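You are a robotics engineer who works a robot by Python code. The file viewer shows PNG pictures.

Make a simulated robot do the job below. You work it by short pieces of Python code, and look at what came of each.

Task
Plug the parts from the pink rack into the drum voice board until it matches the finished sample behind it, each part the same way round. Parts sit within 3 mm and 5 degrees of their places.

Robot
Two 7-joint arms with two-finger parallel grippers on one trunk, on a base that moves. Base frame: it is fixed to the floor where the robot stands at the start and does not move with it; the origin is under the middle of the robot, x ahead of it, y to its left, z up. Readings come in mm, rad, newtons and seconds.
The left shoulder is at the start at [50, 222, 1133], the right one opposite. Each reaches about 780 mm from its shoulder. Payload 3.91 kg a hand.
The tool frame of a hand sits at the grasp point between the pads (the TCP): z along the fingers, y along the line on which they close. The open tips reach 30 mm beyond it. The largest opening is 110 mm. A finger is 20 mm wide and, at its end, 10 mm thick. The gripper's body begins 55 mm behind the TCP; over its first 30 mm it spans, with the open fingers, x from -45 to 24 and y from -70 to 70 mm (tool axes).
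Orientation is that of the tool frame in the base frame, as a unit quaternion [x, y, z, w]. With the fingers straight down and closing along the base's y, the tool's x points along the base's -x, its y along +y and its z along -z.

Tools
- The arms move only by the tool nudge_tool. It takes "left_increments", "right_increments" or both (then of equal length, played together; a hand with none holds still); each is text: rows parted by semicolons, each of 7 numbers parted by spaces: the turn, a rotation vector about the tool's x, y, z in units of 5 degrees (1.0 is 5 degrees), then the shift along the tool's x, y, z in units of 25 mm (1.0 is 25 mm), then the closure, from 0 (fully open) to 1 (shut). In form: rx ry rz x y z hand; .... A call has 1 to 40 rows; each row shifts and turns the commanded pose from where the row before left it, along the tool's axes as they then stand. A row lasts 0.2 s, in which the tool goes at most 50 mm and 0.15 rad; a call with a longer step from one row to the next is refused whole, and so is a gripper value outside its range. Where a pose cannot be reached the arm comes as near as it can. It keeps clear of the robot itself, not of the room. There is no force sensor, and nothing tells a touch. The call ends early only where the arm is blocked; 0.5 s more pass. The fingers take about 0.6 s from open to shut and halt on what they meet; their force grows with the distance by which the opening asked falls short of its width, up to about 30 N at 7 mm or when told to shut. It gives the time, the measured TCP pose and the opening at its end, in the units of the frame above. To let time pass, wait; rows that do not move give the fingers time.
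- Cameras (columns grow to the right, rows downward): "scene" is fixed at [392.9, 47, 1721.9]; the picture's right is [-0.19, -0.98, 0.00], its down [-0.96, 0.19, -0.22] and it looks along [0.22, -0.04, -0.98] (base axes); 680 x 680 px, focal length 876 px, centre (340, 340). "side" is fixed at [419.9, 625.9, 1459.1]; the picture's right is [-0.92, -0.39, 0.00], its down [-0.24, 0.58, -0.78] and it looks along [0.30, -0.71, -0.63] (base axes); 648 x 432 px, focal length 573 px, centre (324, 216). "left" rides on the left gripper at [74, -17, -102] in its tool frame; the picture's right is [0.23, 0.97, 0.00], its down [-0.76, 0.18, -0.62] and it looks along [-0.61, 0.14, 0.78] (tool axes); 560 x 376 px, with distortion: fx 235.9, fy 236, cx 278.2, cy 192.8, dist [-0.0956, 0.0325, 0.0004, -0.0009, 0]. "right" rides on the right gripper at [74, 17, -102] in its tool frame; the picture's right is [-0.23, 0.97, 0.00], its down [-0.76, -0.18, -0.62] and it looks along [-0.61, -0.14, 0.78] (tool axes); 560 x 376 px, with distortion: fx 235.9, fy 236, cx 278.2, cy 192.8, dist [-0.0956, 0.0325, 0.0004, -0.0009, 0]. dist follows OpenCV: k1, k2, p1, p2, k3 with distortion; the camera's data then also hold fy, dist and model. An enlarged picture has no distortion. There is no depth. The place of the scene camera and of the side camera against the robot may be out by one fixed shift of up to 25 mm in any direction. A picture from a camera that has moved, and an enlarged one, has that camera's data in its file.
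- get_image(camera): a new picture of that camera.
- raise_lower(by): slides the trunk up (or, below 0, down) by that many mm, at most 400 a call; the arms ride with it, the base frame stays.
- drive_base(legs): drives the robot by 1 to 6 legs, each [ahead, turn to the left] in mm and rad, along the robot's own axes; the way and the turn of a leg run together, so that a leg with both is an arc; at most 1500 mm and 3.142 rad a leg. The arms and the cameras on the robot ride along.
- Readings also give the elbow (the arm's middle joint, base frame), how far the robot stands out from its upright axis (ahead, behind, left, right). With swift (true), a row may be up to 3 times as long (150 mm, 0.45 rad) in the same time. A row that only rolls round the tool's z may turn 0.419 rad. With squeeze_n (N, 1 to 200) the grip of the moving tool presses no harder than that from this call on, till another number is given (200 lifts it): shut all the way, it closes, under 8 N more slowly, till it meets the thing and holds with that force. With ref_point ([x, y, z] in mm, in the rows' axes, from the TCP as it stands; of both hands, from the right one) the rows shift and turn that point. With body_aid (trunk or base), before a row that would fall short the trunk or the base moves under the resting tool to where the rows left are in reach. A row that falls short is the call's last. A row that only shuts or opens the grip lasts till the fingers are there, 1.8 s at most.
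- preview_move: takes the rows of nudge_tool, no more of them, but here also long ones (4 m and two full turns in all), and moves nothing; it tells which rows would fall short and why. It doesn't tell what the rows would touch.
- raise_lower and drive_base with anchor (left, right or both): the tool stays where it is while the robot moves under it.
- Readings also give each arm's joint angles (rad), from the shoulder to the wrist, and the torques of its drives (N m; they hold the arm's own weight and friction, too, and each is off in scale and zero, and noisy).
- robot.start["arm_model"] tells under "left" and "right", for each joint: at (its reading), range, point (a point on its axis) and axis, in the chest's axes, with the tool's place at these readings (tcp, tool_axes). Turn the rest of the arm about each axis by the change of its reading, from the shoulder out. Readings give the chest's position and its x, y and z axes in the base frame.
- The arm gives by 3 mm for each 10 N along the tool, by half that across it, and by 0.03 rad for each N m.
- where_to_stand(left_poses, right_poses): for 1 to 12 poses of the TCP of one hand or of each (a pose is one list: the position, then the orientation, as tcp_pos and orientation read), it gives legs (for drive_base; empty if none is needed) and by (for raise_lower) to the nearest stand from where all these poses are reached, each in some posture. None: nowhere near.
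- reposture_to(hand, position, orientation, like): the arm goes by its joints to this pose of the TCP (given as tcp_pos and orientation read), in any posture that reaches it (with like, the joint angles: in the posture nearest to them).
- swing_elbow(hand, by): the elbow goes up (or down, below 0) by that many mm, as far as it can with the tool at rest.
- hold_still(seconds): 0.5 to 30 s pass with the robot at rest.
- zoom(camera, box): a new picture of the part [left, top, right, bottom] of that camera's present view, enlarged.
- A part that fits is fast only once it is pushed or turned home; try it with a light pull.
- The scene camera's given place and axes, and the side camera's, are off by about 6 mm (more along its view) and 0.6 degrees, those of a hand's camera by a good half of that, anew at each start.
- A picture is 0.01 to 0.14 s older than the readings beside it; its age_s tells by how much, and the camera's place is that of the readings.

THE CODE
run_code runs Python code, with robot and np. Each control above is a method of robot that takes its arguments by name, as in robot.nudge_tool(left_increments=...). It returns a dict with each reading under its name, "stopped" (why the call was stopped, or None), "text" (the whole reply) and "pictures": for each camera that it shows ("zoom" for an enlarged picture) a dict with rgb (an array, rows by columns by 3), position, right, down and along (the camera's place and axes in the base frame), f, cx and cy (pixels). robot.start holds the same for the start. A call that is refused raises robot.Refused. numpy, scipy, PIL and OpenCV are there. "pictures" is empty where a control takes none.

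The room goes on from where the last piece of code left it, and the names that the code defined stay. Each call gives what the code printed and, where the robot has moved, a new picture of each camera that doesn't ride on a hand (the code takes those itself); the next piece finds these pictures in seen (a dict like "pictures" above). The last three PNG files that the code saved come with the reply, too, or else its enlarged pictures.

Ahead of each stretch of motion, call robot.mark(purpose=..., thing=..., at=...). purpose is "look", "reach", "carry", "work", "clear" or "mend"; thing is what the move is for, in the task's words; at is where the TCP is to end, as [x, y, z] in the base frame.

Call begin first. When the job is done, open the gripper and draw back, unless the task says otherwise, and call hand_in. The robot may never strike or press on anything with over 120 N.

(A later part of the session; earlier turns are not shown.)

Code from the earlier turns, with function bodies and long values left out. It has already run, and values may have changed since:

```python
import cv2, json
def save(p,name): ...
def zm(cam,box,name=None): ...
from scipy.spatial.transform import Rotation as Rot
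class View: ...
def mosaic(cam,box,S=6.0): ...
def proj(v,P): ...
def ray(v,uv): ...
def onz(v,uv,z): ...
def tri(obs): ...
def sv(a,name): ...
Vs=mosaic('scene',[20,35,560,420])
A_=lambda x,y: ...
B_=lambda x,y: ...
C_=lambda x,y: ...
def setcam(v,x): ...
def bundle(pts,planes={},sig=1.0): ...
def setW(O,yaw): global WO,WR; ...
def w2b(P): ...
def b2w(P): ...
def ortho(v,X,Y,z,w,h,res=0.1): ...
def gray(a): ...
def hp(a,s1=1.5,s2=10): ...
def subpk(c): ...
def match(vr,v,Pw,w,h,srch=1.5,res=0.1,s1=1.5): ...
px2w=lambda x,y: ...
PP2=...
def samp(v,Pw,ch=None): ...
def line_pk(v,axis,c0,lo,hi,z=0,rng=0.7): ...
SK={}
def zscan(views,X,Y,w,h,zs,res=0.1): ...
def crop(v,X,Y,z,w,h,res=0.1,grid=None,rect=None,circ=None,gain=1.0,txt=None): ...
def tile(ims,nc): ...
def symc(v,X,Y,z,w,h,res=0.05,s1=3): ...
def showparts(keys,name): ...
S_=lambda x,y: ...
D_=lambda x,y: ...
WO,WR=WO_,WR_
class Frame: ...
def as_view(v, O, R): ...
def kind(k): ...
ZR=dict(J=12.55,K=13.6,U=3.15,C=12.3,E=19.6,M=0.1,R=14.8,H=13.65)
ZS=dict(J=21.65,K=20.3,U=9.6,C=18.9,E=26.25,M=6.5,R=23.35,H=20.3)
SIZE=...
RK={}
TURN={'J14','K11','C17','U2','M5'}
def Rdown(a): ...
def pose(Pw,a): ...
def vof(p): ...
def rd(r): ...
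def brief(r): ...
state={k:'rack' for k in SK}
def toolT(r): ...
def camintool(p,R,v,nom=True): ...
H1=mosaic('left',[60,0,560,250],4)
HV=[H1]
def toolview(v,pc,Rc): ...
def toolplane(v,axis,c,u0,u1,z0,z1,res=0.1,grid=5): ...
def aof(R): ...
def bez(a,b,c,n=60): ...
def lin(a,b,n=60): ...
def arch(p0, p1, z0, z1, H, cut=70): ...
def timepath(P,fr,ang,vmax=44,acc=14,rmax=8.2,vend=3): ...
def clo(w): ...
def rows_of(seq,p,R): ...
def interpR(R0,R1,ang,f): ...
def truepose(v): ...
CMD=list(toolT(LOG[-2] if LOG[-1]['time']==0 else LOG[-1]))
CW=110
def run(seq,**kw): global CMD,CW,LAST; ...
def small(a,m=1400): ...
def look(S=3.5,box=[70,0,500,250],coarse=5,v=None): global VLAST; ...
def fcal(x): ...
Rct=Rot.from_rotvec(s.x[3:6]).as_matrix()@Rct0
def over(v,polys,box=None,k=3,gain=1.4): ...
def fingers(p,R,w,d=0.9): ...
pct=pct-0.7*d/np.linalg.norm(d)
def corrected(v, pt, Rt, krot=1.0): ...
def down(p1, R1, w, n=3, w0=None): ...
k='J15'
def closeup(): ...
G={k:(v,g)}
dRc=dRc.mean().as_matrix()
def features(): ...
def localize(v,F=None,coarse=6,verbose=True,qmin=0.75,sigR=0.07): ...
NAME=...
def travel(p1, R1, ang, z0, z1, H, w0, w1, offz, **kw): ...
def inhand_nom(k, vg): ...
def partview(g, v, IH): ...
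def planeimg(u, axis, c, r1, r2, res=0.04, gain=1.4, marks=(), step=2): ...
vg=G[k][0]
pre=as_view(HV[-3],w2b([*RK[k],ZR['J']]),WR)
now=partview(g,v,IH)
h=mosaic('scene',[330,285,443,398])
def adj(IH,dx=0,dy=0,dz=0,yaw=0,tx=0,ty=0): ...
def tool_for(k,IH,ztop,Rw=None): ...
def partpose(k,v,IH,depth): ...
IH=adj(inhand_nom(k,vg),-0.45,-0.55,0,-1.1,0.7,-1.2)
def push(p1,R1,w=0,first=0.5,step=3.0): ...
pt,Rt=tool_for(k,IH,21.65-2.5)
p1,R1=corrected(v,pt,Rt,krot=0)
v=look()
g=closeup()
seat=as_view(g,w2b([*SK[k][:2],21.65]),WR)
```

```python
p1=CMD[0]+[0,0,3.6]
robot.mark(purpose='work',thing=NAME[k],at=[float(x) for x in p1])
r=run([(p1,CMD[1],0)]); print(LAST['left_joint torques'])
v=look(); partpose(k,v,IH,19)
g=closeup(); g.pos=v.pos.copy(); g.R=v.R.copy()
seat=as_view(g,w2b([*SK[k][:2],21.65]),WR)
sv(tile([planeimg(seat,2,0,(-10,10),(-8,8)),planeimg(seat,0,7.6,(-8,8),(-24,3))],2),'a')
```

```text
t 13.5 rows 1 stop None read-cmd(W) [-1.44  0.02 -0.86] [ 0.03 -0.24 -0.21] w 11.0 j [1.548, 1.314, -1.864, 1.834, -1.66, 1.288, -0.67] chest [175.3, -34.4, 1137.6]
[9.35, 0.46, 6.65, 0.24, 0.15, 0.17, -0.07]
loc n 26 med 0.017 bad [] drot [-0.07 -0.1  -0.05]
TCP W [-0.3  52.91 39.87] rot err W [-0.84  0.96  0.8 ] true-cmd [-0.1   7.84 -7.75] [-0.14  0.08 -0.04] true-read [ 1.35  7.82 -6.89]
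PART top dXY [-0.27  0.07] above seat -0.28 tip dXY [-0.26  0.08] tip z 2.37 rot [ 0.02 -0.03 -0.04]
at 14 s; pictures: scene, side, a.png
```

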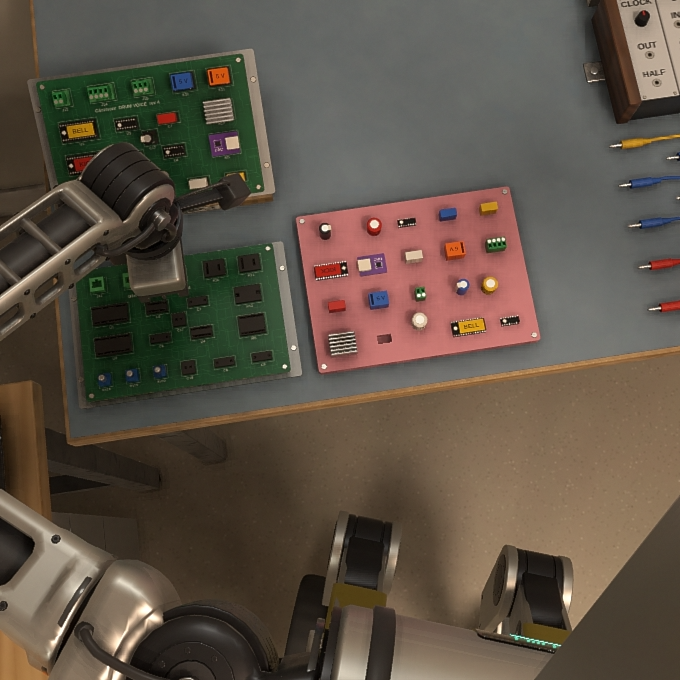

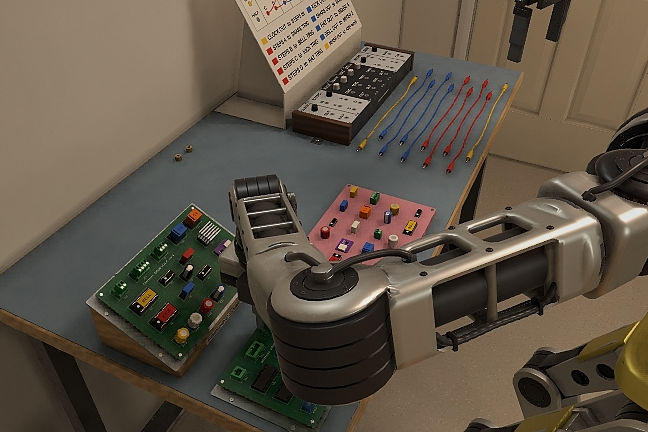

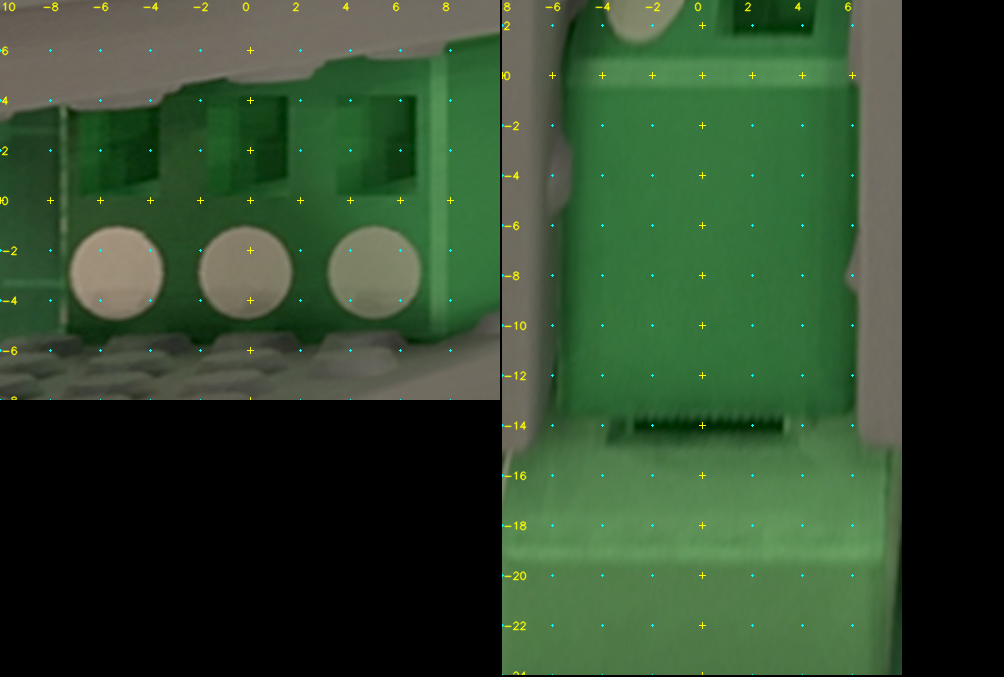

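```python
TIP=dict(J=1.5,K=1.5,C=1.5,H=3.5,E=6.0,R=2.5,U=-1.0,M=-1.2)
GW={k:SIZE[k][1] for k in SK}; GW.update(U1=16,U2=16,U3=8.4,U4=8.4)
DEP=dict(J=19,K=19.7,C=18.3,H=19.7,E=25.6,R=16.3,U=9,M=6)
OFFS=[]   # (cmd position in W, a, true-cmd)
def note_off(v): OFFS.append((b2w(v.r['cmd'][0]),round(aof(v.Rt)/180)%2,v.pt-v.r['cmd'][0],Rot.from_matrix(v.Rt@v.r['cmd'][1].T).as_rotvec()))
for u in HV[1:7]: note_off(u)
def pred(pt,Rt):
    a=round(aof(Rt)/180)%2; w=b2w(pt)
    idx=[i for i,o in enumerate(OFFS) if o[1]==a] or list(range(len(OFFS)))
    X=np.array([(OFFS[i][0][:2]-w[:2])/100 for i in idx]); Y=np.array([np.r_[OFFS[i][2],OFFS[i][3]] for i in idx])
    wt=np.exp(-(X**2).sum(1)/(2*1.5**2))*np.array([0.97**(len(OFFS)-i) for i in idx])+1e-6; wt/=wt.max()
    A=np.c_[np.ones(len(X)),X]; b=np.linalg.solve(A.T@(A*wt[:,None])+np.diag([0,0.5,0.5]),A.T@(Y*wt[:,None]))[0]
    return pt-b[:3],Rot.from_rotvec(-b[3:]).as_matrix()@Rt
QUIET=True
def run(seq,**kw):
    global CMD,CW,LAST
    txt=rows_of(seq,*CMD)
    r=robot.nudge_tool(left_increments=txt,**kw); LAST=rd(r)
    CMD=[np.array(seq[-1][0],float),seq[-1][1]]; CW=seq[-1][2]; LAST['cmd']=(CMD[0].copy(),CMD[1].copy(),CW)
    p,R=toolT(r)
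    print('> t',r['time'],'rows',len(seq),'read-cmd',((p-CMD[0])@WR).round(1),'w',r['left_width'],'q7',r['left_joint angles'][6],'tq1',r['left_joint torques'][0],'chest z',r['chest position'][2])
    if r['stopped']: print(r['text']); raise RuntimeError('stopped')
    return r
def look(S=3.5,box=[70,0,500,250],coarse=5,v=None):
    if v is None: v=mosaic('left',box,S); v.r=LAST
    global VLAST; VLAST=v
    p,R=toolT(v.r); u=min(HV[1:],key=lambda u:np.linalg.norm(toolT(u.r)[0]-p)+200*(abs(np.trace(toolT(u.r)[1].T@R)-3)>1))
    off=u.pt-toolT(u.r)[0]
    v.R=v.R0@dRc; v.pos=p+off+v.R@Rct.T@pct
    localize(v,coarse=coarse,verbose=False); en=np.linalg.norm(v.err,axis=1)
    v.pt,v.Rt=truepose(v); HV.append(v)
    if len(HV)>14:
        for u in HV[2:-10]:
            if not getattr(u,'keep',False): u.img=None
    print('  loc n %d med %.3f'%(len(en),np.median(en)),'TCP',b2w(v.pt),'true-cmd',(v.pt-CMD[0])@WR,'true-read',((v.pt-p)@WR).round(1))
    if (en<0.15).sum()<3 or np.linalg.norm((v.pt-p)-off)>5: raise RuntimeError('poor locating')
    return v
def closeup(v,box=[238,95,331,215]):
    g=mosaic('left',box); g.pos=v.pos.copy(); g.R=v.R.copy(); return g
def fl(p): return [round(float(x),1) for x in p]
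def check(seq):
    t=robot.preview_move(left_increments=rows_of(seq,*CMD))['text']
    if 'every row is in reach' not in t: print(t); raise RuntimeError('reach')
def release(k,extra=6):
    robot.mark(purpose='clear',thing=NAME[k],at=fl(CMD[0]))
    run([(CMD[0],CMD[1],GW[k]+extra)]); state[k]='done'
def reach(k,above=0.5,extra=10,dx=0,dy=0):
    v=HV[-1]; kd=kind(k)
    pt=w2b([RK[k][0]+dx,RK[k][1]+dy,TIP[kd]+30+above]); p1,R1=pred(pt,Rdown(0))
    ang=-180 if abs(aof(CMD[1]))>90 else 0
    seq=travel(p1,R1,ang,max(b2w(v.pt)[2]+16,58),54,76,CW,GW[k]+extra,p1[2]-pt[2])
    check(seq); robot.mark(purpose='reach',thing=NAME[k],at=fl(p1)); run(seq)
    v=look(); note_off(v); print('  miss',(v.pt-pt)@WR)
    PRE[k]=(v,closeup(v)); return v
PRE={}
release('J15')
k='C9'; v=reach(k,above=1.5,extra=14)
sv(small(v.img,900),'a')
```

```text
> t 14.1 rows 1 read-cmd [ 0.3 -0.6  2.2] w 17.9 q7 -0.67 tq1 8.44 chest z 1137.8
> t 17.4 rows 14 read-cmd [ 1.6 -1.3 -1.9] w 21.9 q7 -0.284 tq1 14.52 chest z 1133.6
  loc n 4 med 0.043 TCP [350.5   72.27  32.64] true-cmd [ 4.81  7.64 -6.51] true-read [ 3.2  9.  -4.6]
  miss [ 1.01 -1.38 -0.36]
at 17 s; pictures: scene, side, a.png
```

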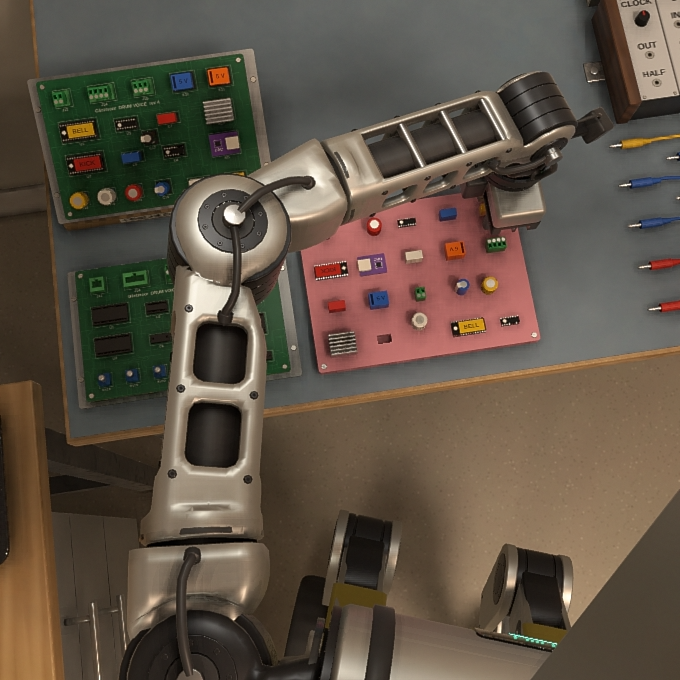

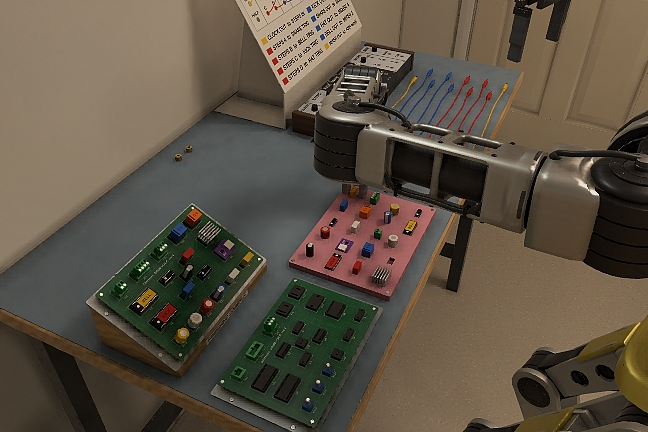

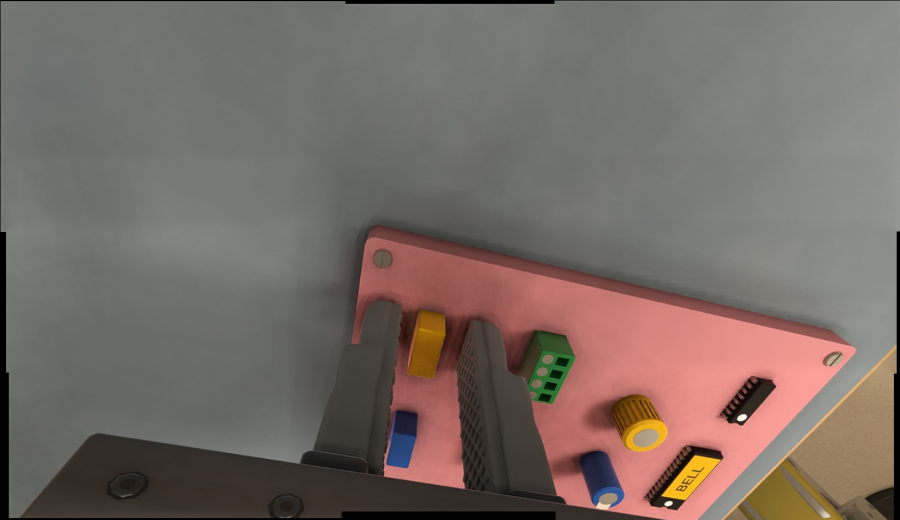

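```python
def chroma(a,s1,s2=20):
    a=a.astype(np.float32); g=np.clip((a[...,0]-a[...,1])/(a.sum(-1)+30),0.05,0.13); return cv2.GaussianBlur(g,(0,0),s1)-cv2.GaussianBlur(g,(0,0),s2)
def match(vr,v,Pw,w,h,srch=1.5,res=0.1,s1=1.5):
    m=30*res; F=hp
    if isinstance(vr,tuple): vr=vr[0]; F=chroma
    T=F(ortho(vr,Pw[0],Pw[1],Pw[2],w+2*m,h+2*m,res),s1)[30:-30,30:-30]
    I=F(ortho(v,Pw[0],Pw[1],Pw[2],w+2*srch+2*m,h+2*srch+2*m,res),s1)[30:-30,30:-30]
    c=cv2.matchTemplate(I,T,cv2.TM_CCOEFF_NORMED)
    i,j,q=subpk(c)
    d=np.array([(i-(c.shape[1]-1)/2)*res,-(j-(c.shape[0]-1)/2)*res,0])
    return proj(v,w2b(np.array(Pw)+d)),q,d
EXTRA=[(n,b2w(PP2[n])*[1,1,0]+[0,0,-1.5],8,8,(Vs,)) for n in ['rTL','rTR','rBL','rBR']]
for u in (HV[1],HV[3],H1):
    print([(f[0],np.round(match(f[4],u,f[1],8,8,s1=2)[2][:2],2),round(float(match(f[4],u,f[1],8,8,s1=2)[1]),2)) for f in EXTRA])
localize(v,coarse=2); v.pt,v.Rt=truepose(v); print(b2w(v.pt),[(o[0],round(float(o[3]),2)) for o in v.ob],v.err.round(2).tolist())
g=PRE[k][1]; g.pos=v.pos.copy(); g.R=v.R.copy()
pre=as_view(g,w2b([*RK[k],ZR['C']]),WR)
sv(tile([planeimg(pre,2,0,(-12,14),(-8,8)),planeimg(pre,0,9,(-8,8),(-20,3))],2),'a')
```

```text
[('rTL', array([-0.64,  0.26]), 0.67), ('rTR', array([-1.5,  1.5]), -1.0), ('rBL', array([-0.44, -0.46]), 0.93), ('rBR', array([-1.5,  1.5]), -1.0)]
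[('rTL', array([-1.5,  1.5]), -1.0), ('rTR', array([-1.5,  1.5]), -1.0), ('rBL', array([-0.44, -0.44]), 0.92), ('rBR', array([-1.5,  1.5]), -1.0)]
[('rTL', array([-0.14,  0.  ]), 0.98), ('rTR', array([-0.03, -0.04]), 0.98), ('rBL', array([-0.09, -0.07]), 0.99), ('rBR', array([ 0.1 , -0.09]), 0.99)]
loc n 5 med 0.032 bad [('U4', 0.2)] drot [ 0.06  0.05 -0.15]
[351.25  72.68  33.21] [('U1', 0.92), ('U1t', 0.98), ('U4', 0.91), ('C16', 0.79), ('rTR', 0.96)] [[0.1, -0.0], [-0.02, -0.01], [-0.08, 0.19], [0.02, -0.0], [-0.01, -0.03]]
at 17 s; pictures: a.png
```

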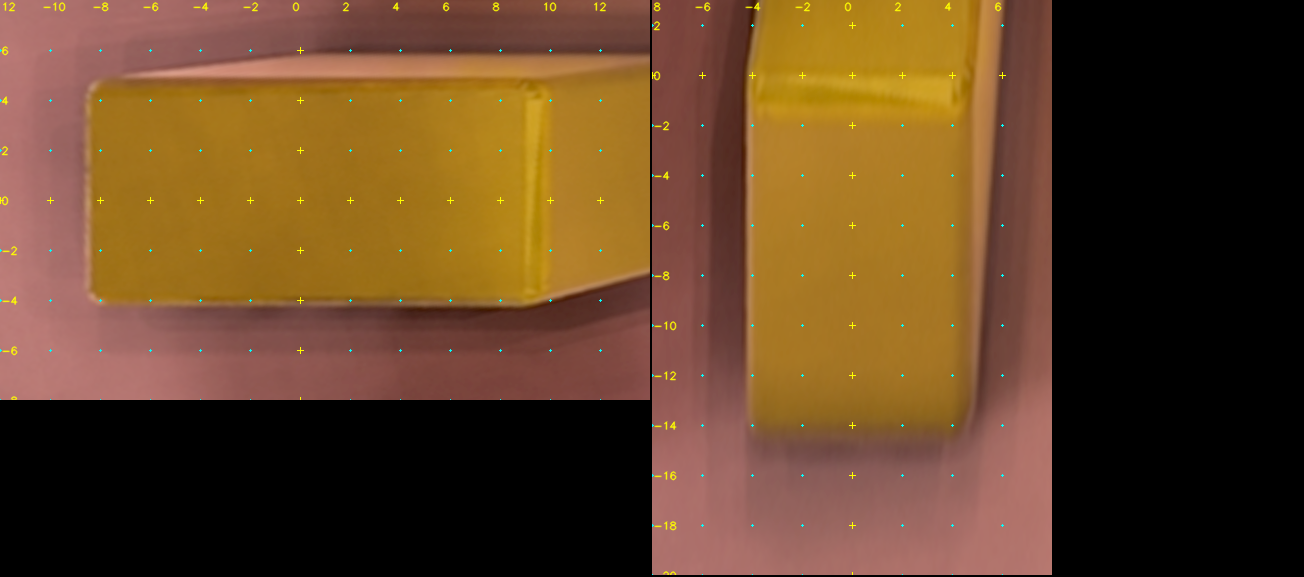

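```python
EXTRA=[(n,b2w(PP2[n])*[1,1,0]+[0,0,-0.95],8,8,(Vs,)) for n in ['rTL','rTR','rBL','rBR']]
localize(v,coarse=2); v.pt,v.Rt=truepose(v); print(b2w(v.pt),[(o[0],round(float(o[3]),2)) for o in v.ob],v.err.round(2).tolist())
g.pos=v.pos.copy(); g.R=v.R.copy()
def grasp(k,dx=0,dy=0.15,**kw):
    v=HV[-1]; pt=w2b([RK[k][0]+dx,RK[k][1]+dy,TIP[kind(k)]+30]); p1,R1=corrected(v,pt,Rdown(0))
    robot.mark(purpose='reach',thing=NAME[k],at=fl(p1))
    run([(p1,R1,CW),(p1,R1,0)],**kw); state[k]='hand'
    v=look(); print('  miss',(v.pt-pt)@WR); G[k]=(v,closeup(v)); return v
def carry(k,hover=9):
    vg=G[k][0]; IH=inhand_nom(k,vg); kd=kind(k)
    pt,Rt=tool_for(k,IH,ZS[kd]+hover); p1,R1=pred(pt,Rt)
    low=b2w(vg.pt)[2]-(ZR[kd]-DEP[kd])   # TCP above the part's lowest point
    seq=travel(p1,R1,180 if k in TURN else 0,low+14,max(low+24,b2w(pt)[2]+6),max(low+46,b2w(pt)[2]+24),0,0,p1[2]-pt[2])
    check(seq); robot.mark(purpose='carry',thing=NAME[k],at=fl(p1)); run(seq)
    v=look(); note_off(v); print('  miss',(v.pt-pt)@WR); g=closeup(v); HOV[k]=(v,g); return v
HOV={}
def showhand(k,IH=None,name='a',src=None):
    kd=kind(k); w,h=SIZE[k]; h=max(h,GW[k]); IH=inhand_nom(k,G[k][0]) if IH is None else IH
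    v,g=HOV[k] if src is None else src
    pre=as_view(PRE[k][1],w2b([*RK[k],ZR[kd]]),WR); now=partview(g,v,IH)
    res=0.05 if w<30 else 0.06
    r1=(-w/2-2,w/2+3); r2=(-h/2-2,h/2+2); zr=(-DEP[kd]-3,2)
    tops=tile([planeimg(pre,2,0,r1,r2,res),planeimg(now,2,0,r1,r2,res)],1); ends=tile([planeimg(pre,0,w/2,r2,zr,res),planeimg(now,0,w/2,r2,zr,res)],2)
    o=np.zeros((max(tops.shape[0],ends.shape[0]),tops.shape[1]+ends.shape[1],3),np.uint8); o[:tops.shape[0],:tops.shape[1]]=tops; o[:ends.shape[0],tops.shape[1]:]=ends
    sv(o,name)
grasp(k); carry(k,10); showhand(k); sv(HOV[k][1].img,'b')
```

```text
loc n 6 med 0.038 bad [('rBR', 0.24)] drot [ 0.11  0.06 -0.05]
[350.82  72.48  32.88] [('U1', 0.92), ('U1t', 0.99), ('U4', 0.91), ('C16', 0.79), ('rTR', 0.96), ('rBR', 0.87)] [[0.05, 0.01], [-0.03, 0.0], [0.04, 0.18], [-0.01, -0.02], [-0.0, -0.02], [-0.24, -0.02]]
> t 18.1 rows 2 read-cmd [-0.1 -0.7 -0.3] w 7.9 q7 -0.288 tq1 14.65 chest z 1133.7
  loc n 7 med 0.056 TCP [349.11  73.97  31.54] true-cmd [ 4.74  8.02 -6.23] true-read [ 4.8  8.7 -5.9]
  miss [-0.38  0.17  0.04]
> t 21.3 rows 13 read-cmd [ 0.7 -0.1  0.9] w 7.9 q7 -0.185 tq1 6.61 chest z 1138.1
  loc n 27 med 0.021 TCP [ 80.85 -53.13  48.51] true-cmd [ 1.69  7.75 -5.49] true-read [ 1.   7.8 -6.3]
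  miss [ 0.38 -0.83  0.36]
at 21 s; pictures: scene, side, a.png, b.png
```

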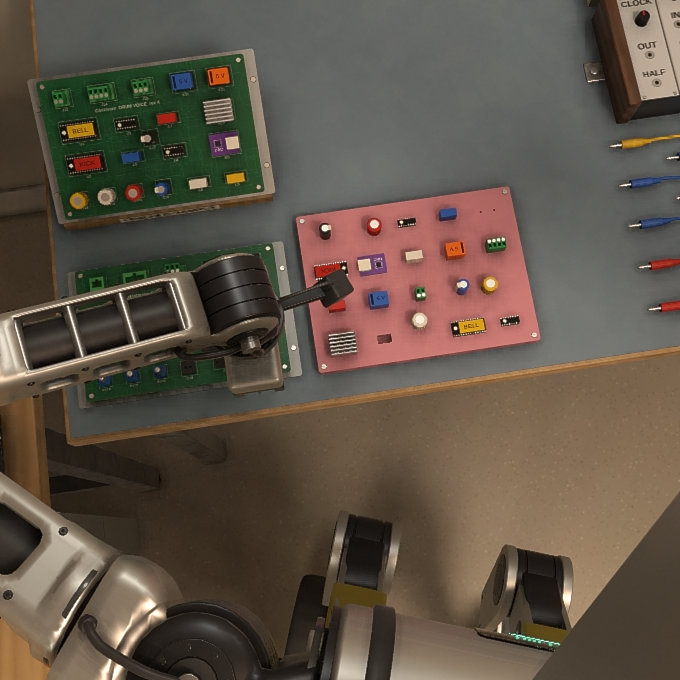

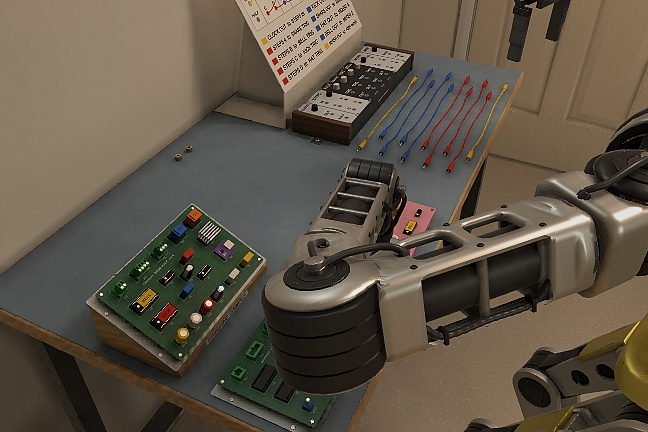

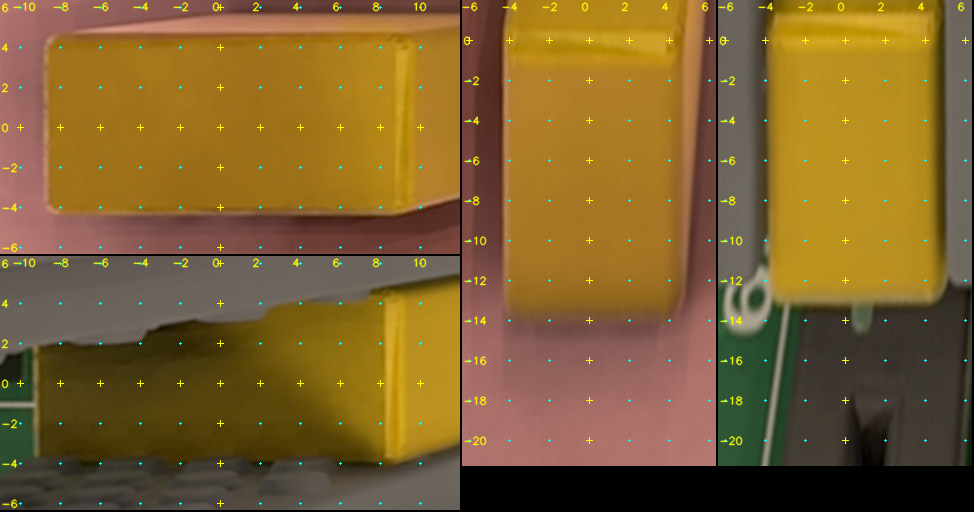

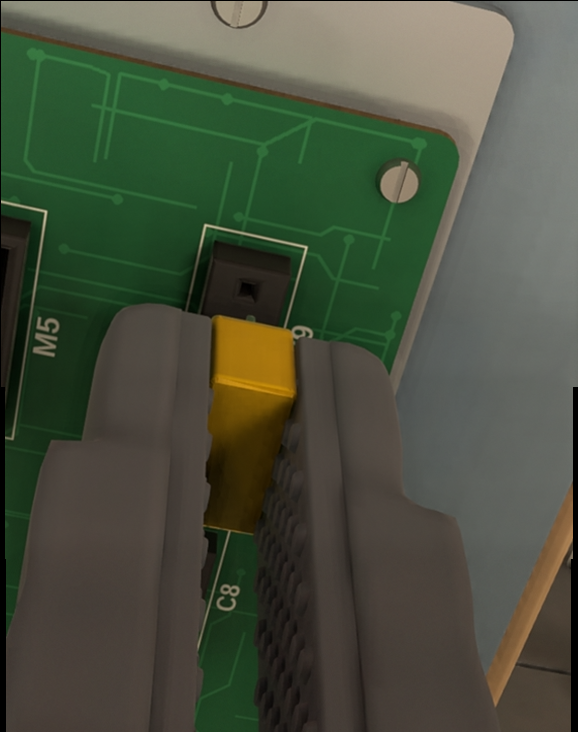

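```python
DEP['C']=17.2
ENG=dict(J=4.5,C=2.9,K=3.2,E=3.2,U=3.2,M=3.2,H=4.0,R=10.0)   # how far the part still has to go when it first meets the socket
def approach(k,IH,gap=1.0):
    kd=kind(k); v=HV[-1]
    pt,Rt=tool_for(k,IH,ZS[kd]+ENG[kd]+gap); p1,R1=corrected(v,pt,Rt)
    robot.mark(purpose='carry',thing=NAME[k],at=fl(p1))
    run(down(p1,R1,0,2)); v=look(); return partpose(k,v,IH,DEP[kd])
def seatimg(k,g,ztop=None):
    kd=kind(k); w,h=SIZE[k]; h=max(h,GW[k]); res=0.05 if w<30 else 0.06
    R=WR@(np.diag([-1.,-1,1]) if k in TURN else np.eye(3))
    u=as_view(g,w2b([*SK[k][:2],ZS[kd] if ztop is None else ztop]),R)
    a=planeimg(u,2,0,(-w/2-2,w/2+8),(-h/2-2,h/2+2),res); b=planeimg(u,0,w/2,(-h/2-2,h/2+2),(-DEP[kd]-5,2),res)
    o=np.zeros((max(a.shape[0],b.shape[0]),a.shape[1]+b.shape[1],3),np.uint8); o[:a.shape[0],:a.shape[1]]=a; o[:b.shape[0],a.shape[1]:]=b
    return o
IH=adj(inhand_nom(k,G[k][0]),-0.3,0.55,0.2,-0.9,0,-0.5)
top,tip=approach(k,IH); g=closeup(HV[-1]); sv(over(g,[],[150,200,400,480],k=3),'b')
```

```text
> t 22.1 rows 2 read-cmd [ 0.8 -0.5  0.5] w 7.9 q7 -0.166 tq1 6.7 chest z 1137.9
  loc n 25 med 0.021 TCP [ 81.2  -53.41  41.36] true-cmd [ 1.95  7.2  -5.97] true-read [ 1.2  7.7 -6.5]
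PART top dXY [ 0.25 -0.55] above seat 3.42 tip dXY [ 0.25 -0.54] tip z 5.12 rot [ 0.01  0.02 -0.29]
at 22 s; pictures: scene, side, b.png
```

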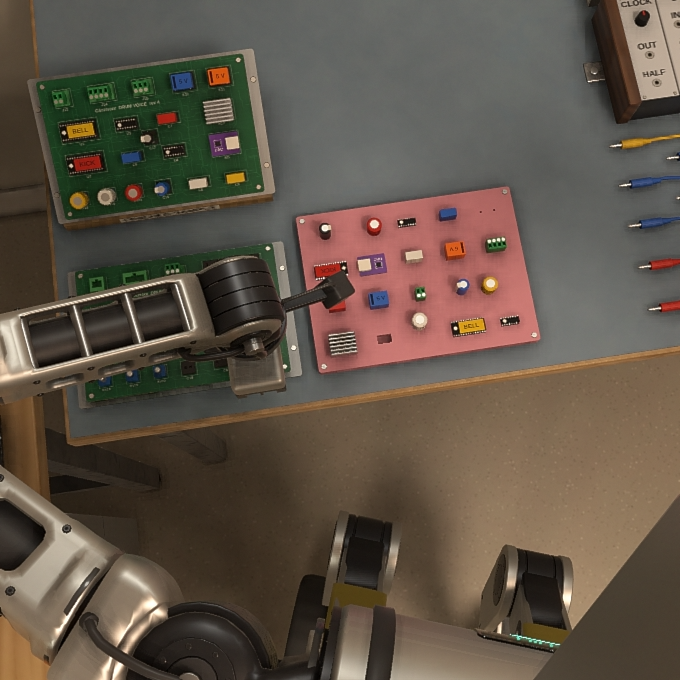

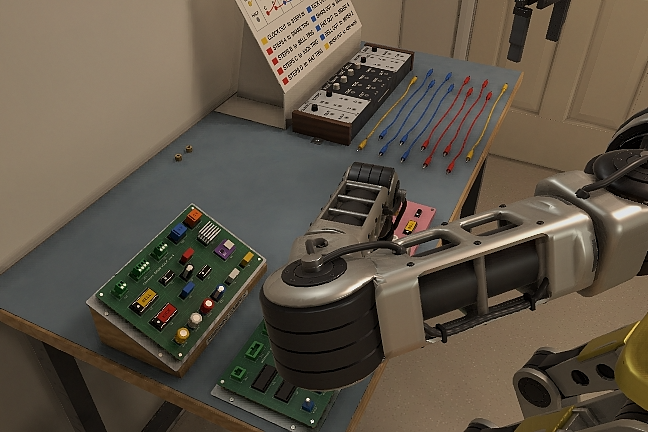

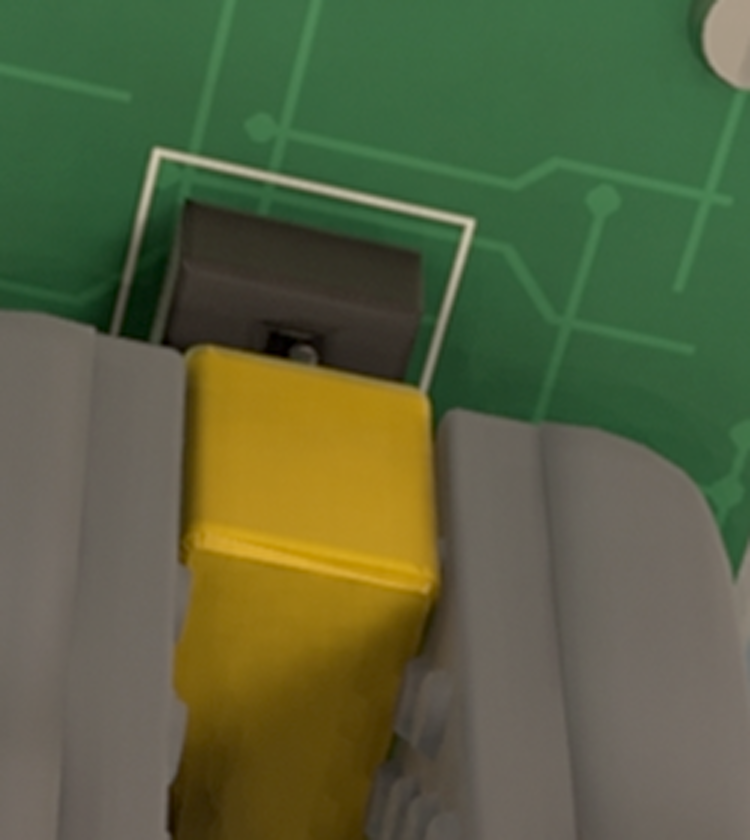

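```python
def press(k,IH,over_=2.6):
    kd=kind(k); v=HV[-1]
    pt,Rt=tool_for(k,IH,ZS[kd]-over_); p1,R1=corrected(v,pt,Rt,krot=0)
    robot.mark(purpose='work',thing=NAME[k],at=fl(p1))
    run(push(p1,R1,first=0.3)); v=look(); top,tip=partpose(k,v,IH,DEP[kd])
    v.pre=(v.pt-pt)[2]; print('  preload mm %.2f'%v.pre)
    return top[2]-ZS[kd]
def tug(k,IH,by=1.2):
    v0=HV[-1]; p1=CMD[0]+[0,0,v0.pre+by]
    robot.mark(purpose='work',thing=NAME[k],at=fl(p1))
    run([(p1,CMD[1],0)]); v=look(); rise=(v.pt-v0.pt)[2]; print('  rise under pull %.2f'%rise)
    g=closeup(v); SEAT[k]=(v,g); return rise
SEAT={}
e=press(k,IH)
if e<0.45: tug(k,IH); sv(seatimg(k,SEAT[k][1]),'a')
else: sv(seatimg(k,closeup(HV[-1])),'a')
```

```text
> t 23.0 rows 3 read-cmd [ 0.7 -0.8  2.9] w 7.9 q7 -0.168 tq1 5.11 chest z 1138.1
  loc n 23 med 0.018 TCP [ 80.88 -52.77  38.01] true-cmd [ 1.89  7.28 -3.3 ] true-read [ 1.2  8.1 -6.2]
PART top dXY [-0.07  0.12] above seat 0.07 tip dXY [-0.08  0.15] tip z 1.77 rot [ 0.11  0.04 -0.32]
  preload mm 2.67
> t 23.4 rows 1 read-cmd [ 0.8 -0.7 -0.9] w 7.9 q7 -0.164 tq1 7.75 chest z 1137.7
  loc n 23 med 0.020 TCP [ 80.97 -52.72  38.02] true-cmd [ 1.97  7.34 -7.16] true-read [ 1.2  8.  -6.2]
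  rise under pull 0.00
at 23 s; pictures: scene, side, a.png
```

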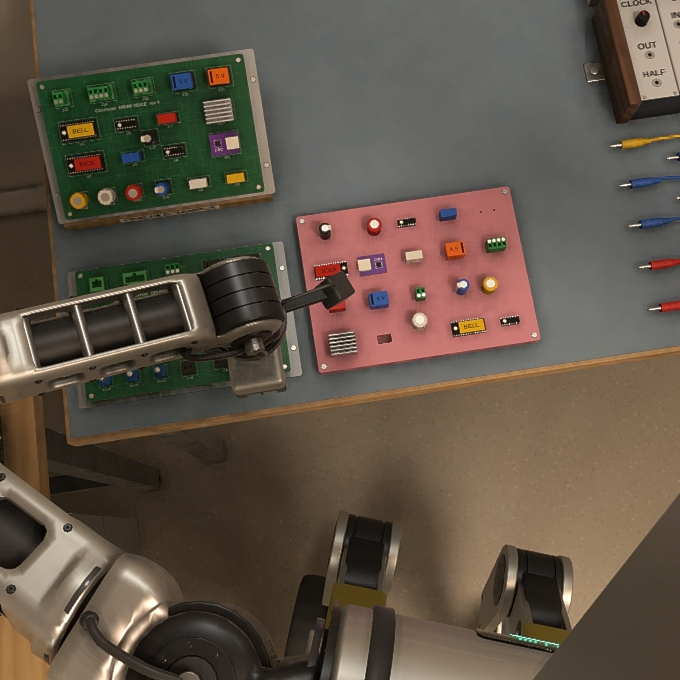

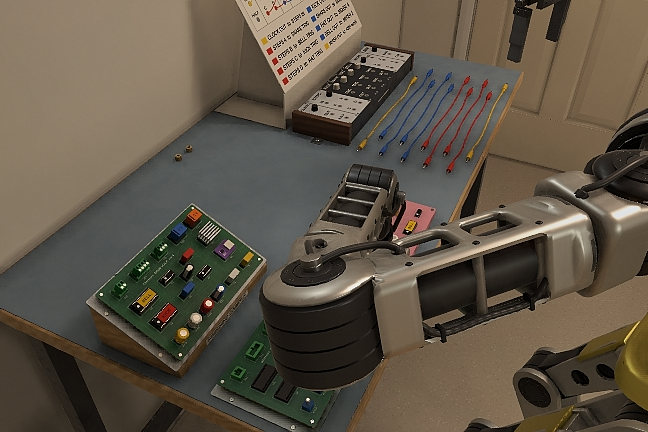

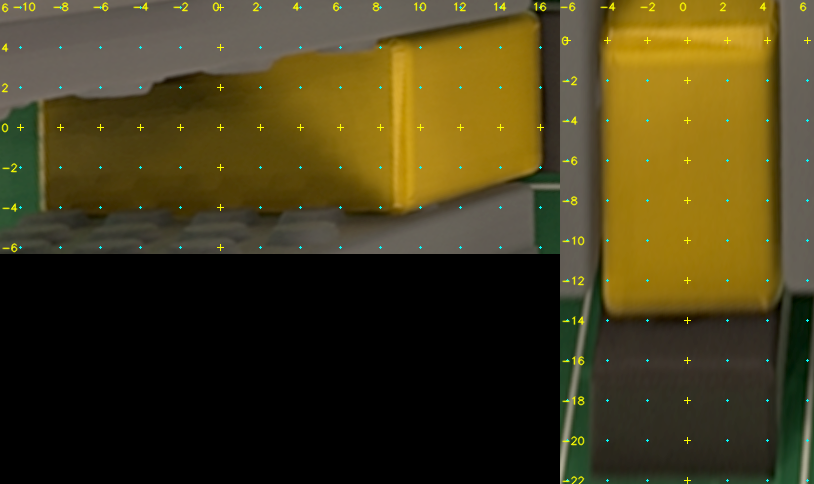

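```python
A0=0.85
def reach(k,above=0.8,extra=12,dx=0,dy=0.0):
    v=HV[-1]; kd=kind(k)
    pt=w2b([RK[k][0]+dx,RK[k][1]+dy,TIP[kd]+30+above]); p1,R1=pred(pt,Rdown(A0))
    ang=-180 if abs(aof(CMD[1]))>90 else 0
    seq=travel(p1,R1,ang,max(b2w(v.pt)[2]+16,58),54,76,CW,GW[k]+extra,p1[2]-pt[2])
    check(seq); robot.mark(purpose='reach',thing=NAME[k],at=fl(p1)); run(seq)
    v=look(); note_off(v); print('  miss',(v.pt-pt)@WR)
    PRE[k]=(v,closeup(v)); return v
def grasp(k,dx=0,dy=0.0,**kw):
    v=HV[-1]; pt=w2b([RK[k][0]+dx,RK[k][1]+dy,TIP[kind(k)]+30]); p1,R1=corrected(v,pt,Rdown(A0))
    robot.mark(purpose='reach',thing=NAME[k],at=fl(p1))
    run([(p1,R1,CW),(p1,R1,0)],**kw); state[k]='hand'
    v=look(); print('  miss',(v.pt-pt)@WR); G[k]=(v,closeup(v)); return v
HOLES={}
def holeref(k):
    P=np.array([*RK[k],-2.0]); uv=proj(Vs,w2b(P)); c=(uv-[Vs.cx,Vs.cy])/6+340
    h=mosaic('scene',[c[0]-56,c[1]-56,c[0]+56,c[1]+56]); h.pos=Vs.pos.copy(); h.R=Vs.R.copy()
    w,hh=SIZE[k]; a=ortho(h,*P,w+8,hh+8).astype(float); pink=((a[...,0]-a[...,1])/(a.sum(-1)+30)>0.1).mean()
    if pink>0.8 and kind(k)!='R':
        HOLES[k]=h; kd=kind(k)
        sz={'C':(20,5),'E':(9,5),'K':(19,15),'H':(27,7)}.get(kd,(w+3,hh+4))
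        EXTRA.append(('h'+k,P,sz[0],sz[1],h))
    return pink
def prelook(k,name='a'):
    kd=kind(k); w,h=SIZE[k]; pre=as_view(PRE[k][1],w2b([*RK[k],ZR[kd]]),WR)
    sv(planeimg(pre,2,0,(-w/2-3,w/2+6),(-h/2-9,h/2+9),0.07),name)
print(holeref('C9'),holeref('J15'))
release('C9')
k='J14'; v=reach(k); print([(o[0],round(float(o[3]),2)) for o in v.ob],v.err.round(2).tolist()); prelook(k)
```

```text
1.0 0.9998060344827586
> t 23.9 rows 1 read-cmd [2.7 0.3 0.9] w 14.5 q7 -0.154 tq1 7.75 chest z 1137.9
> t 27.0 rows 13 read-cmd [-0.   1.4  0.1] w 23.8 q7 -0.119 tq1 14.0 chest z 1138.6
  loc n 8 med 0.069 TCP [348.33  32.57  32.76] true-cmd [ 3.5   9.49 -5.97] true-read [ 3.5  8.1 -6.1]
  miss [-1.16  1.37  0.46]
[('J14', 0.89), ('K11', 0.97), ('U1', 0.93), ('U1t', 0.98), ('U4', 0.93), ('rTR', 0.97), ('rBR', 0.9), ('hC9', 0.98)] [[-0.03, 0.03], [0.05, 0.08], [0.03, 0.0], [-0.04, -0.02], [0.01, 0.11], [-0.02, -0.02], [-0.27, -0.07], [0.05, -0.14]]
at 27 s; pictures: scene, side, a.png
```

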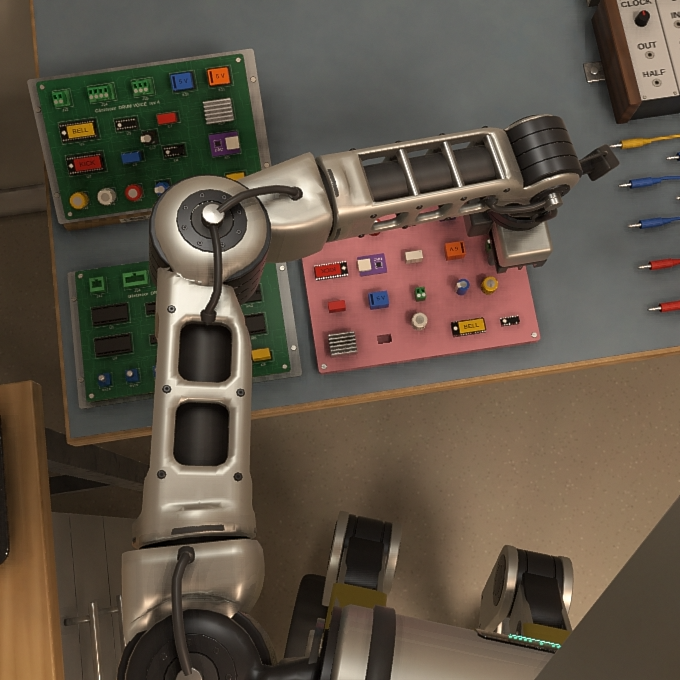

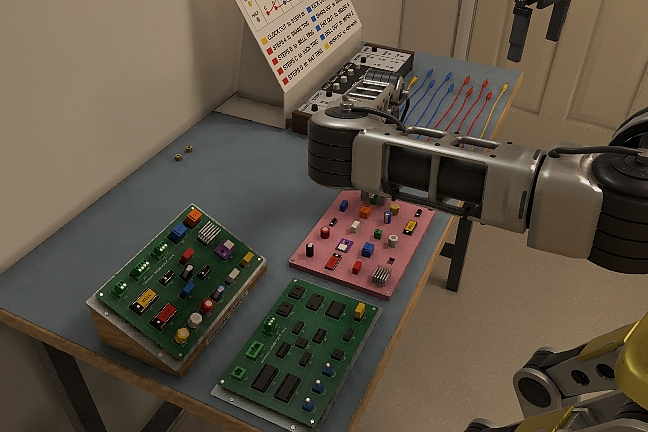

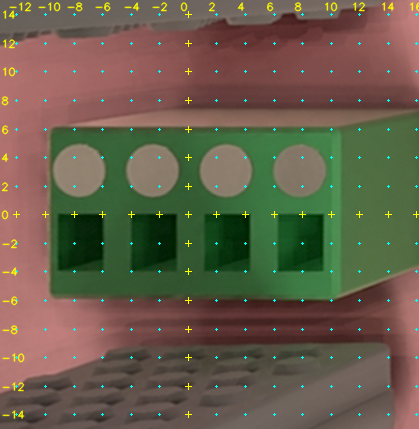

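```python
grasp(k); carry(k,9); showhand(k); sv(small(HV[-1].img,900),'b')
```

```text
> t 27.7 rows 2 read-cmd [-0.3 -0.7  1.1] w 10.6 q7 -0.112 tq1 13.89 chest z 1138.6
  loc n 6 med 0.065 TCP [349.4   30.79  32.1 ] true-cmd [ 3.41  9.08 -5.37] true-read [ 3.7  9.8 -6.5]
  miss [-0.09 -0.41  0.6 ]
> t 33.2 rows 25 read-cmd [1.6 0.3 1.5] w 10.6 q7 2.346 tq1 7.09 chest z 1144.3
  loc n 36 med 0.019 TCP [-42.64  54.26  50.44] true-cmd [ 0.12  8.82 -5.55] true-read [-1.5  8.6 -7. ]
  miss [0.61 1.43 0.24]
at 33 s; pictures: scene, side, a.png, b.png
```

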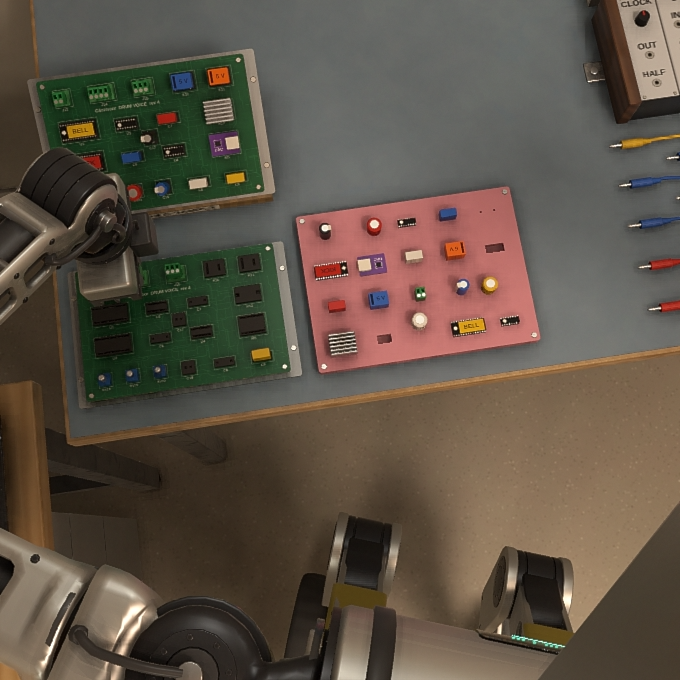

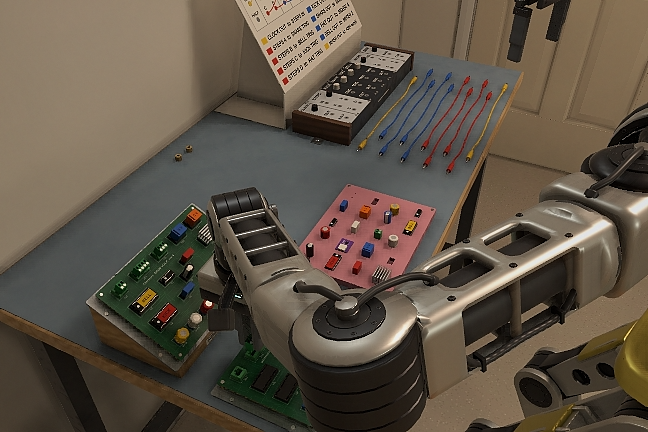

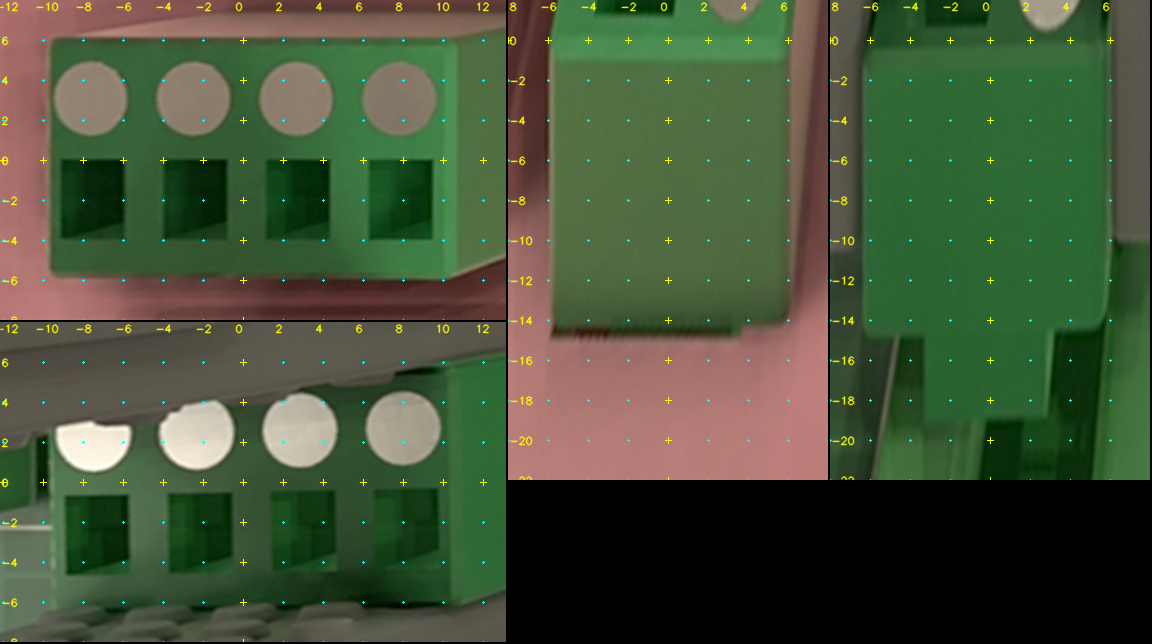

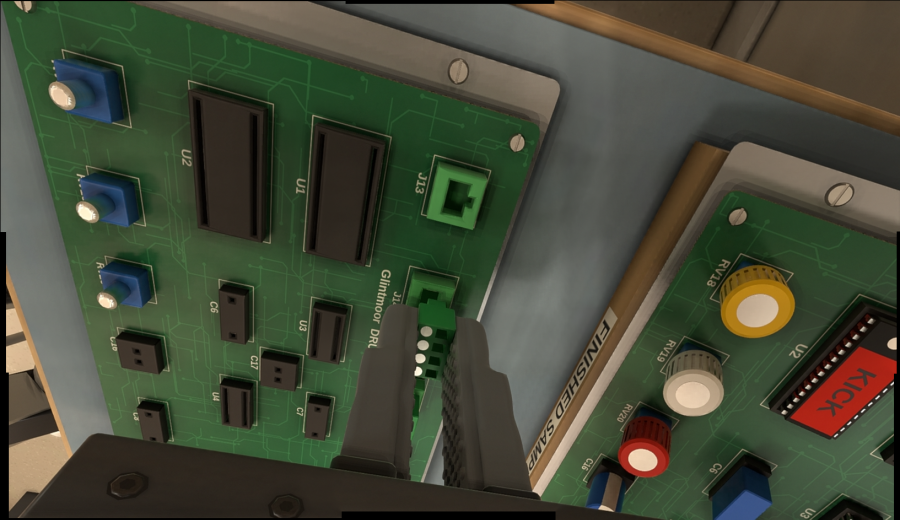

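```python
A0=0.2
def insert(k,IH,tol=0.9,over_=2.6):
    top,tip=approach(k,IH)
    if np.abs(tip[:2]-SK[k][:2]).max()>1.6: print('far off'); return False
    e=press(k,IH,over_)
    if e<0.5:
        rise=tug(k,IH); sv(seatimg(k,SEAT[k][1]),'s'); return rise<0.25
    sv(seatimg(k,closeup(HV[-1])),'s'); return False
print(holeref(k))
IH=adj(inhand_nom(k,G[k][0]),0.2,-0.45,-0.1,1.2,0,0)
print(insert(k,IH))
```

```text
1.0
> t 34.0 rows 2 read-cmd [1.6 0.6 0.1] w 10.6 q7 2.325 tq1 6.53 chest z 1144.3
  loc n 32 med 0.023 TCP [-42.54  52.49  46.48] true-cmd [ 0.64  8.93 -5.87] true-read [-1.   8.3 -6. ]
PART top dXY [0.59 0.1 ] above seat 5.18 tip dXY [0.66 0.1 ] tip z 7.83 rot [-0.02 -0.23  0.17]
> t 35.2 rows 4 read-cmd [0.9 1.3 3.7] w 10.6 q7 2.325 tq1 4.28 chest z 1144.4
  loc n 28 med 0.021 TCP [-43.08  52.29  41.31] true-cmd [ 0.6   8.85 -3.26] true-read [-0.3  7.6 -6.9]
PART top dXY [ 0.01 -0.03] above seat 0.01 tip dXY [0.05 0.02] tip z 2.66 rot [ 0.16 -0.12  0.18]
  preload mm 2.61
> t 35.7 rows 1 read-cmd [ 0.9  1.3 -0.1] w 10.6 q7 2.325 tq1 6.62 chest z 1145.0
  loc n 28 med 0.022 TCP [-43.13  52.35  41.32] true-cmd [ 0.56  8.9  -7.06] true-read [-0.4  7.6 -6.9]
  rise under pull 0.01
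True
at 36 s; pictures: scene, side, s.png
```

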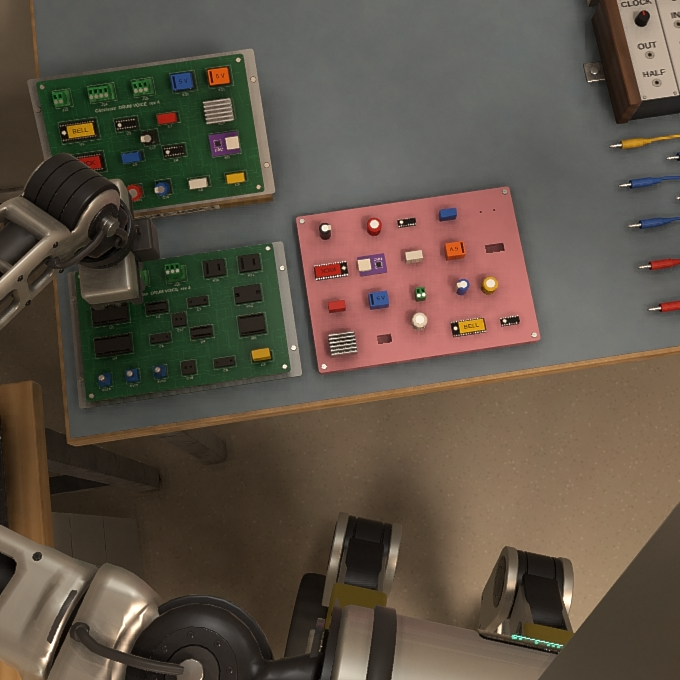

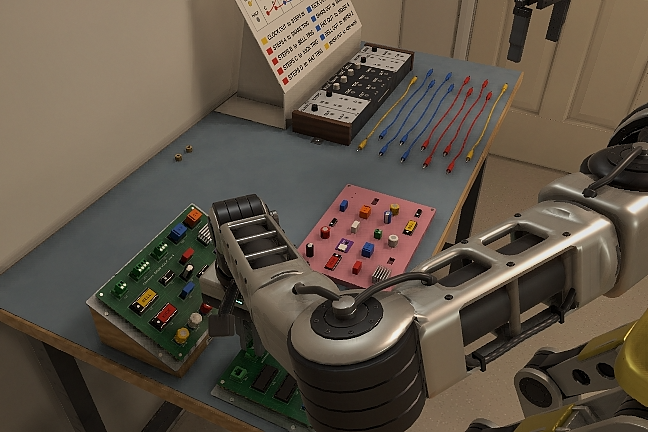

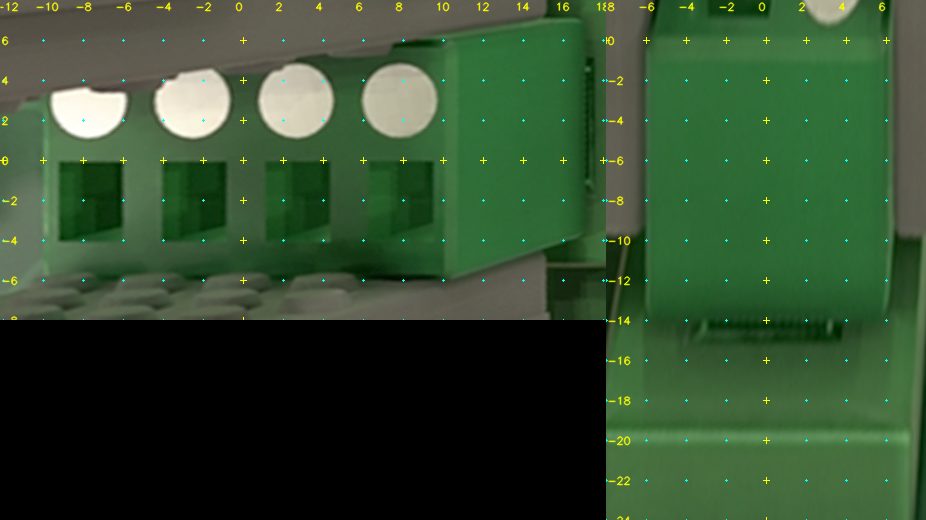

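```python
release('J14')
k='RV18'; v=reach(k)
grasp(k); carry(k,16); showhand(k); sv(over(HOV[k][1],[],[100,120,480,560],k=1.5),'b')
```

```text
> t 36.4 rows 1 read-cmd [-0.6  0.5  0.1] w 17.6 q7 2.32 tq1 7.64 chest z 1145.1
> t 42.0 rows 26 read-cmd [ 1.  -1.  -1.6] w 28.2 q7 0.033 tq1 13.03 chest z 1131.9
  loc n 7 med 0.130 TCP [333.84 -14.28  32.18] true-cmd [ 4.06  7.97 -7.28] true-read [ 3.1  8.9 -5.7]
  miss [ 0.05 -1.03 -1.12]
> t 42.7 rows 2 read-cmd [-0.  -0.1  0.5] w 15.0 q7 0.045 tq1 12.57 chest z 1131.8
  loc n 6 med 0.112 TCP [333.13 -13.56  33.1 ] true-cmd [ 3.4   7.66 -6.68] true-read [ 3.4  7.8 -7.2]
  miss [-0.66 -0.31  0.6 ]
> t 46.0 rows 15 read-cmd [0.8 2.3 2. ] w 15.0 q7 -0.829 tq1 2.53 chest z 1126.2
  loc n 31 med 0.017 TCP [-87.16 -51.56  58.62] true-cmd [-0.05  8.59 -4.46] true-read [-0.9  6.3 -6.4]
  miss [0.24 1.32 0.96]
at 46 s; pictures: scene, side, a.png, b.png
```

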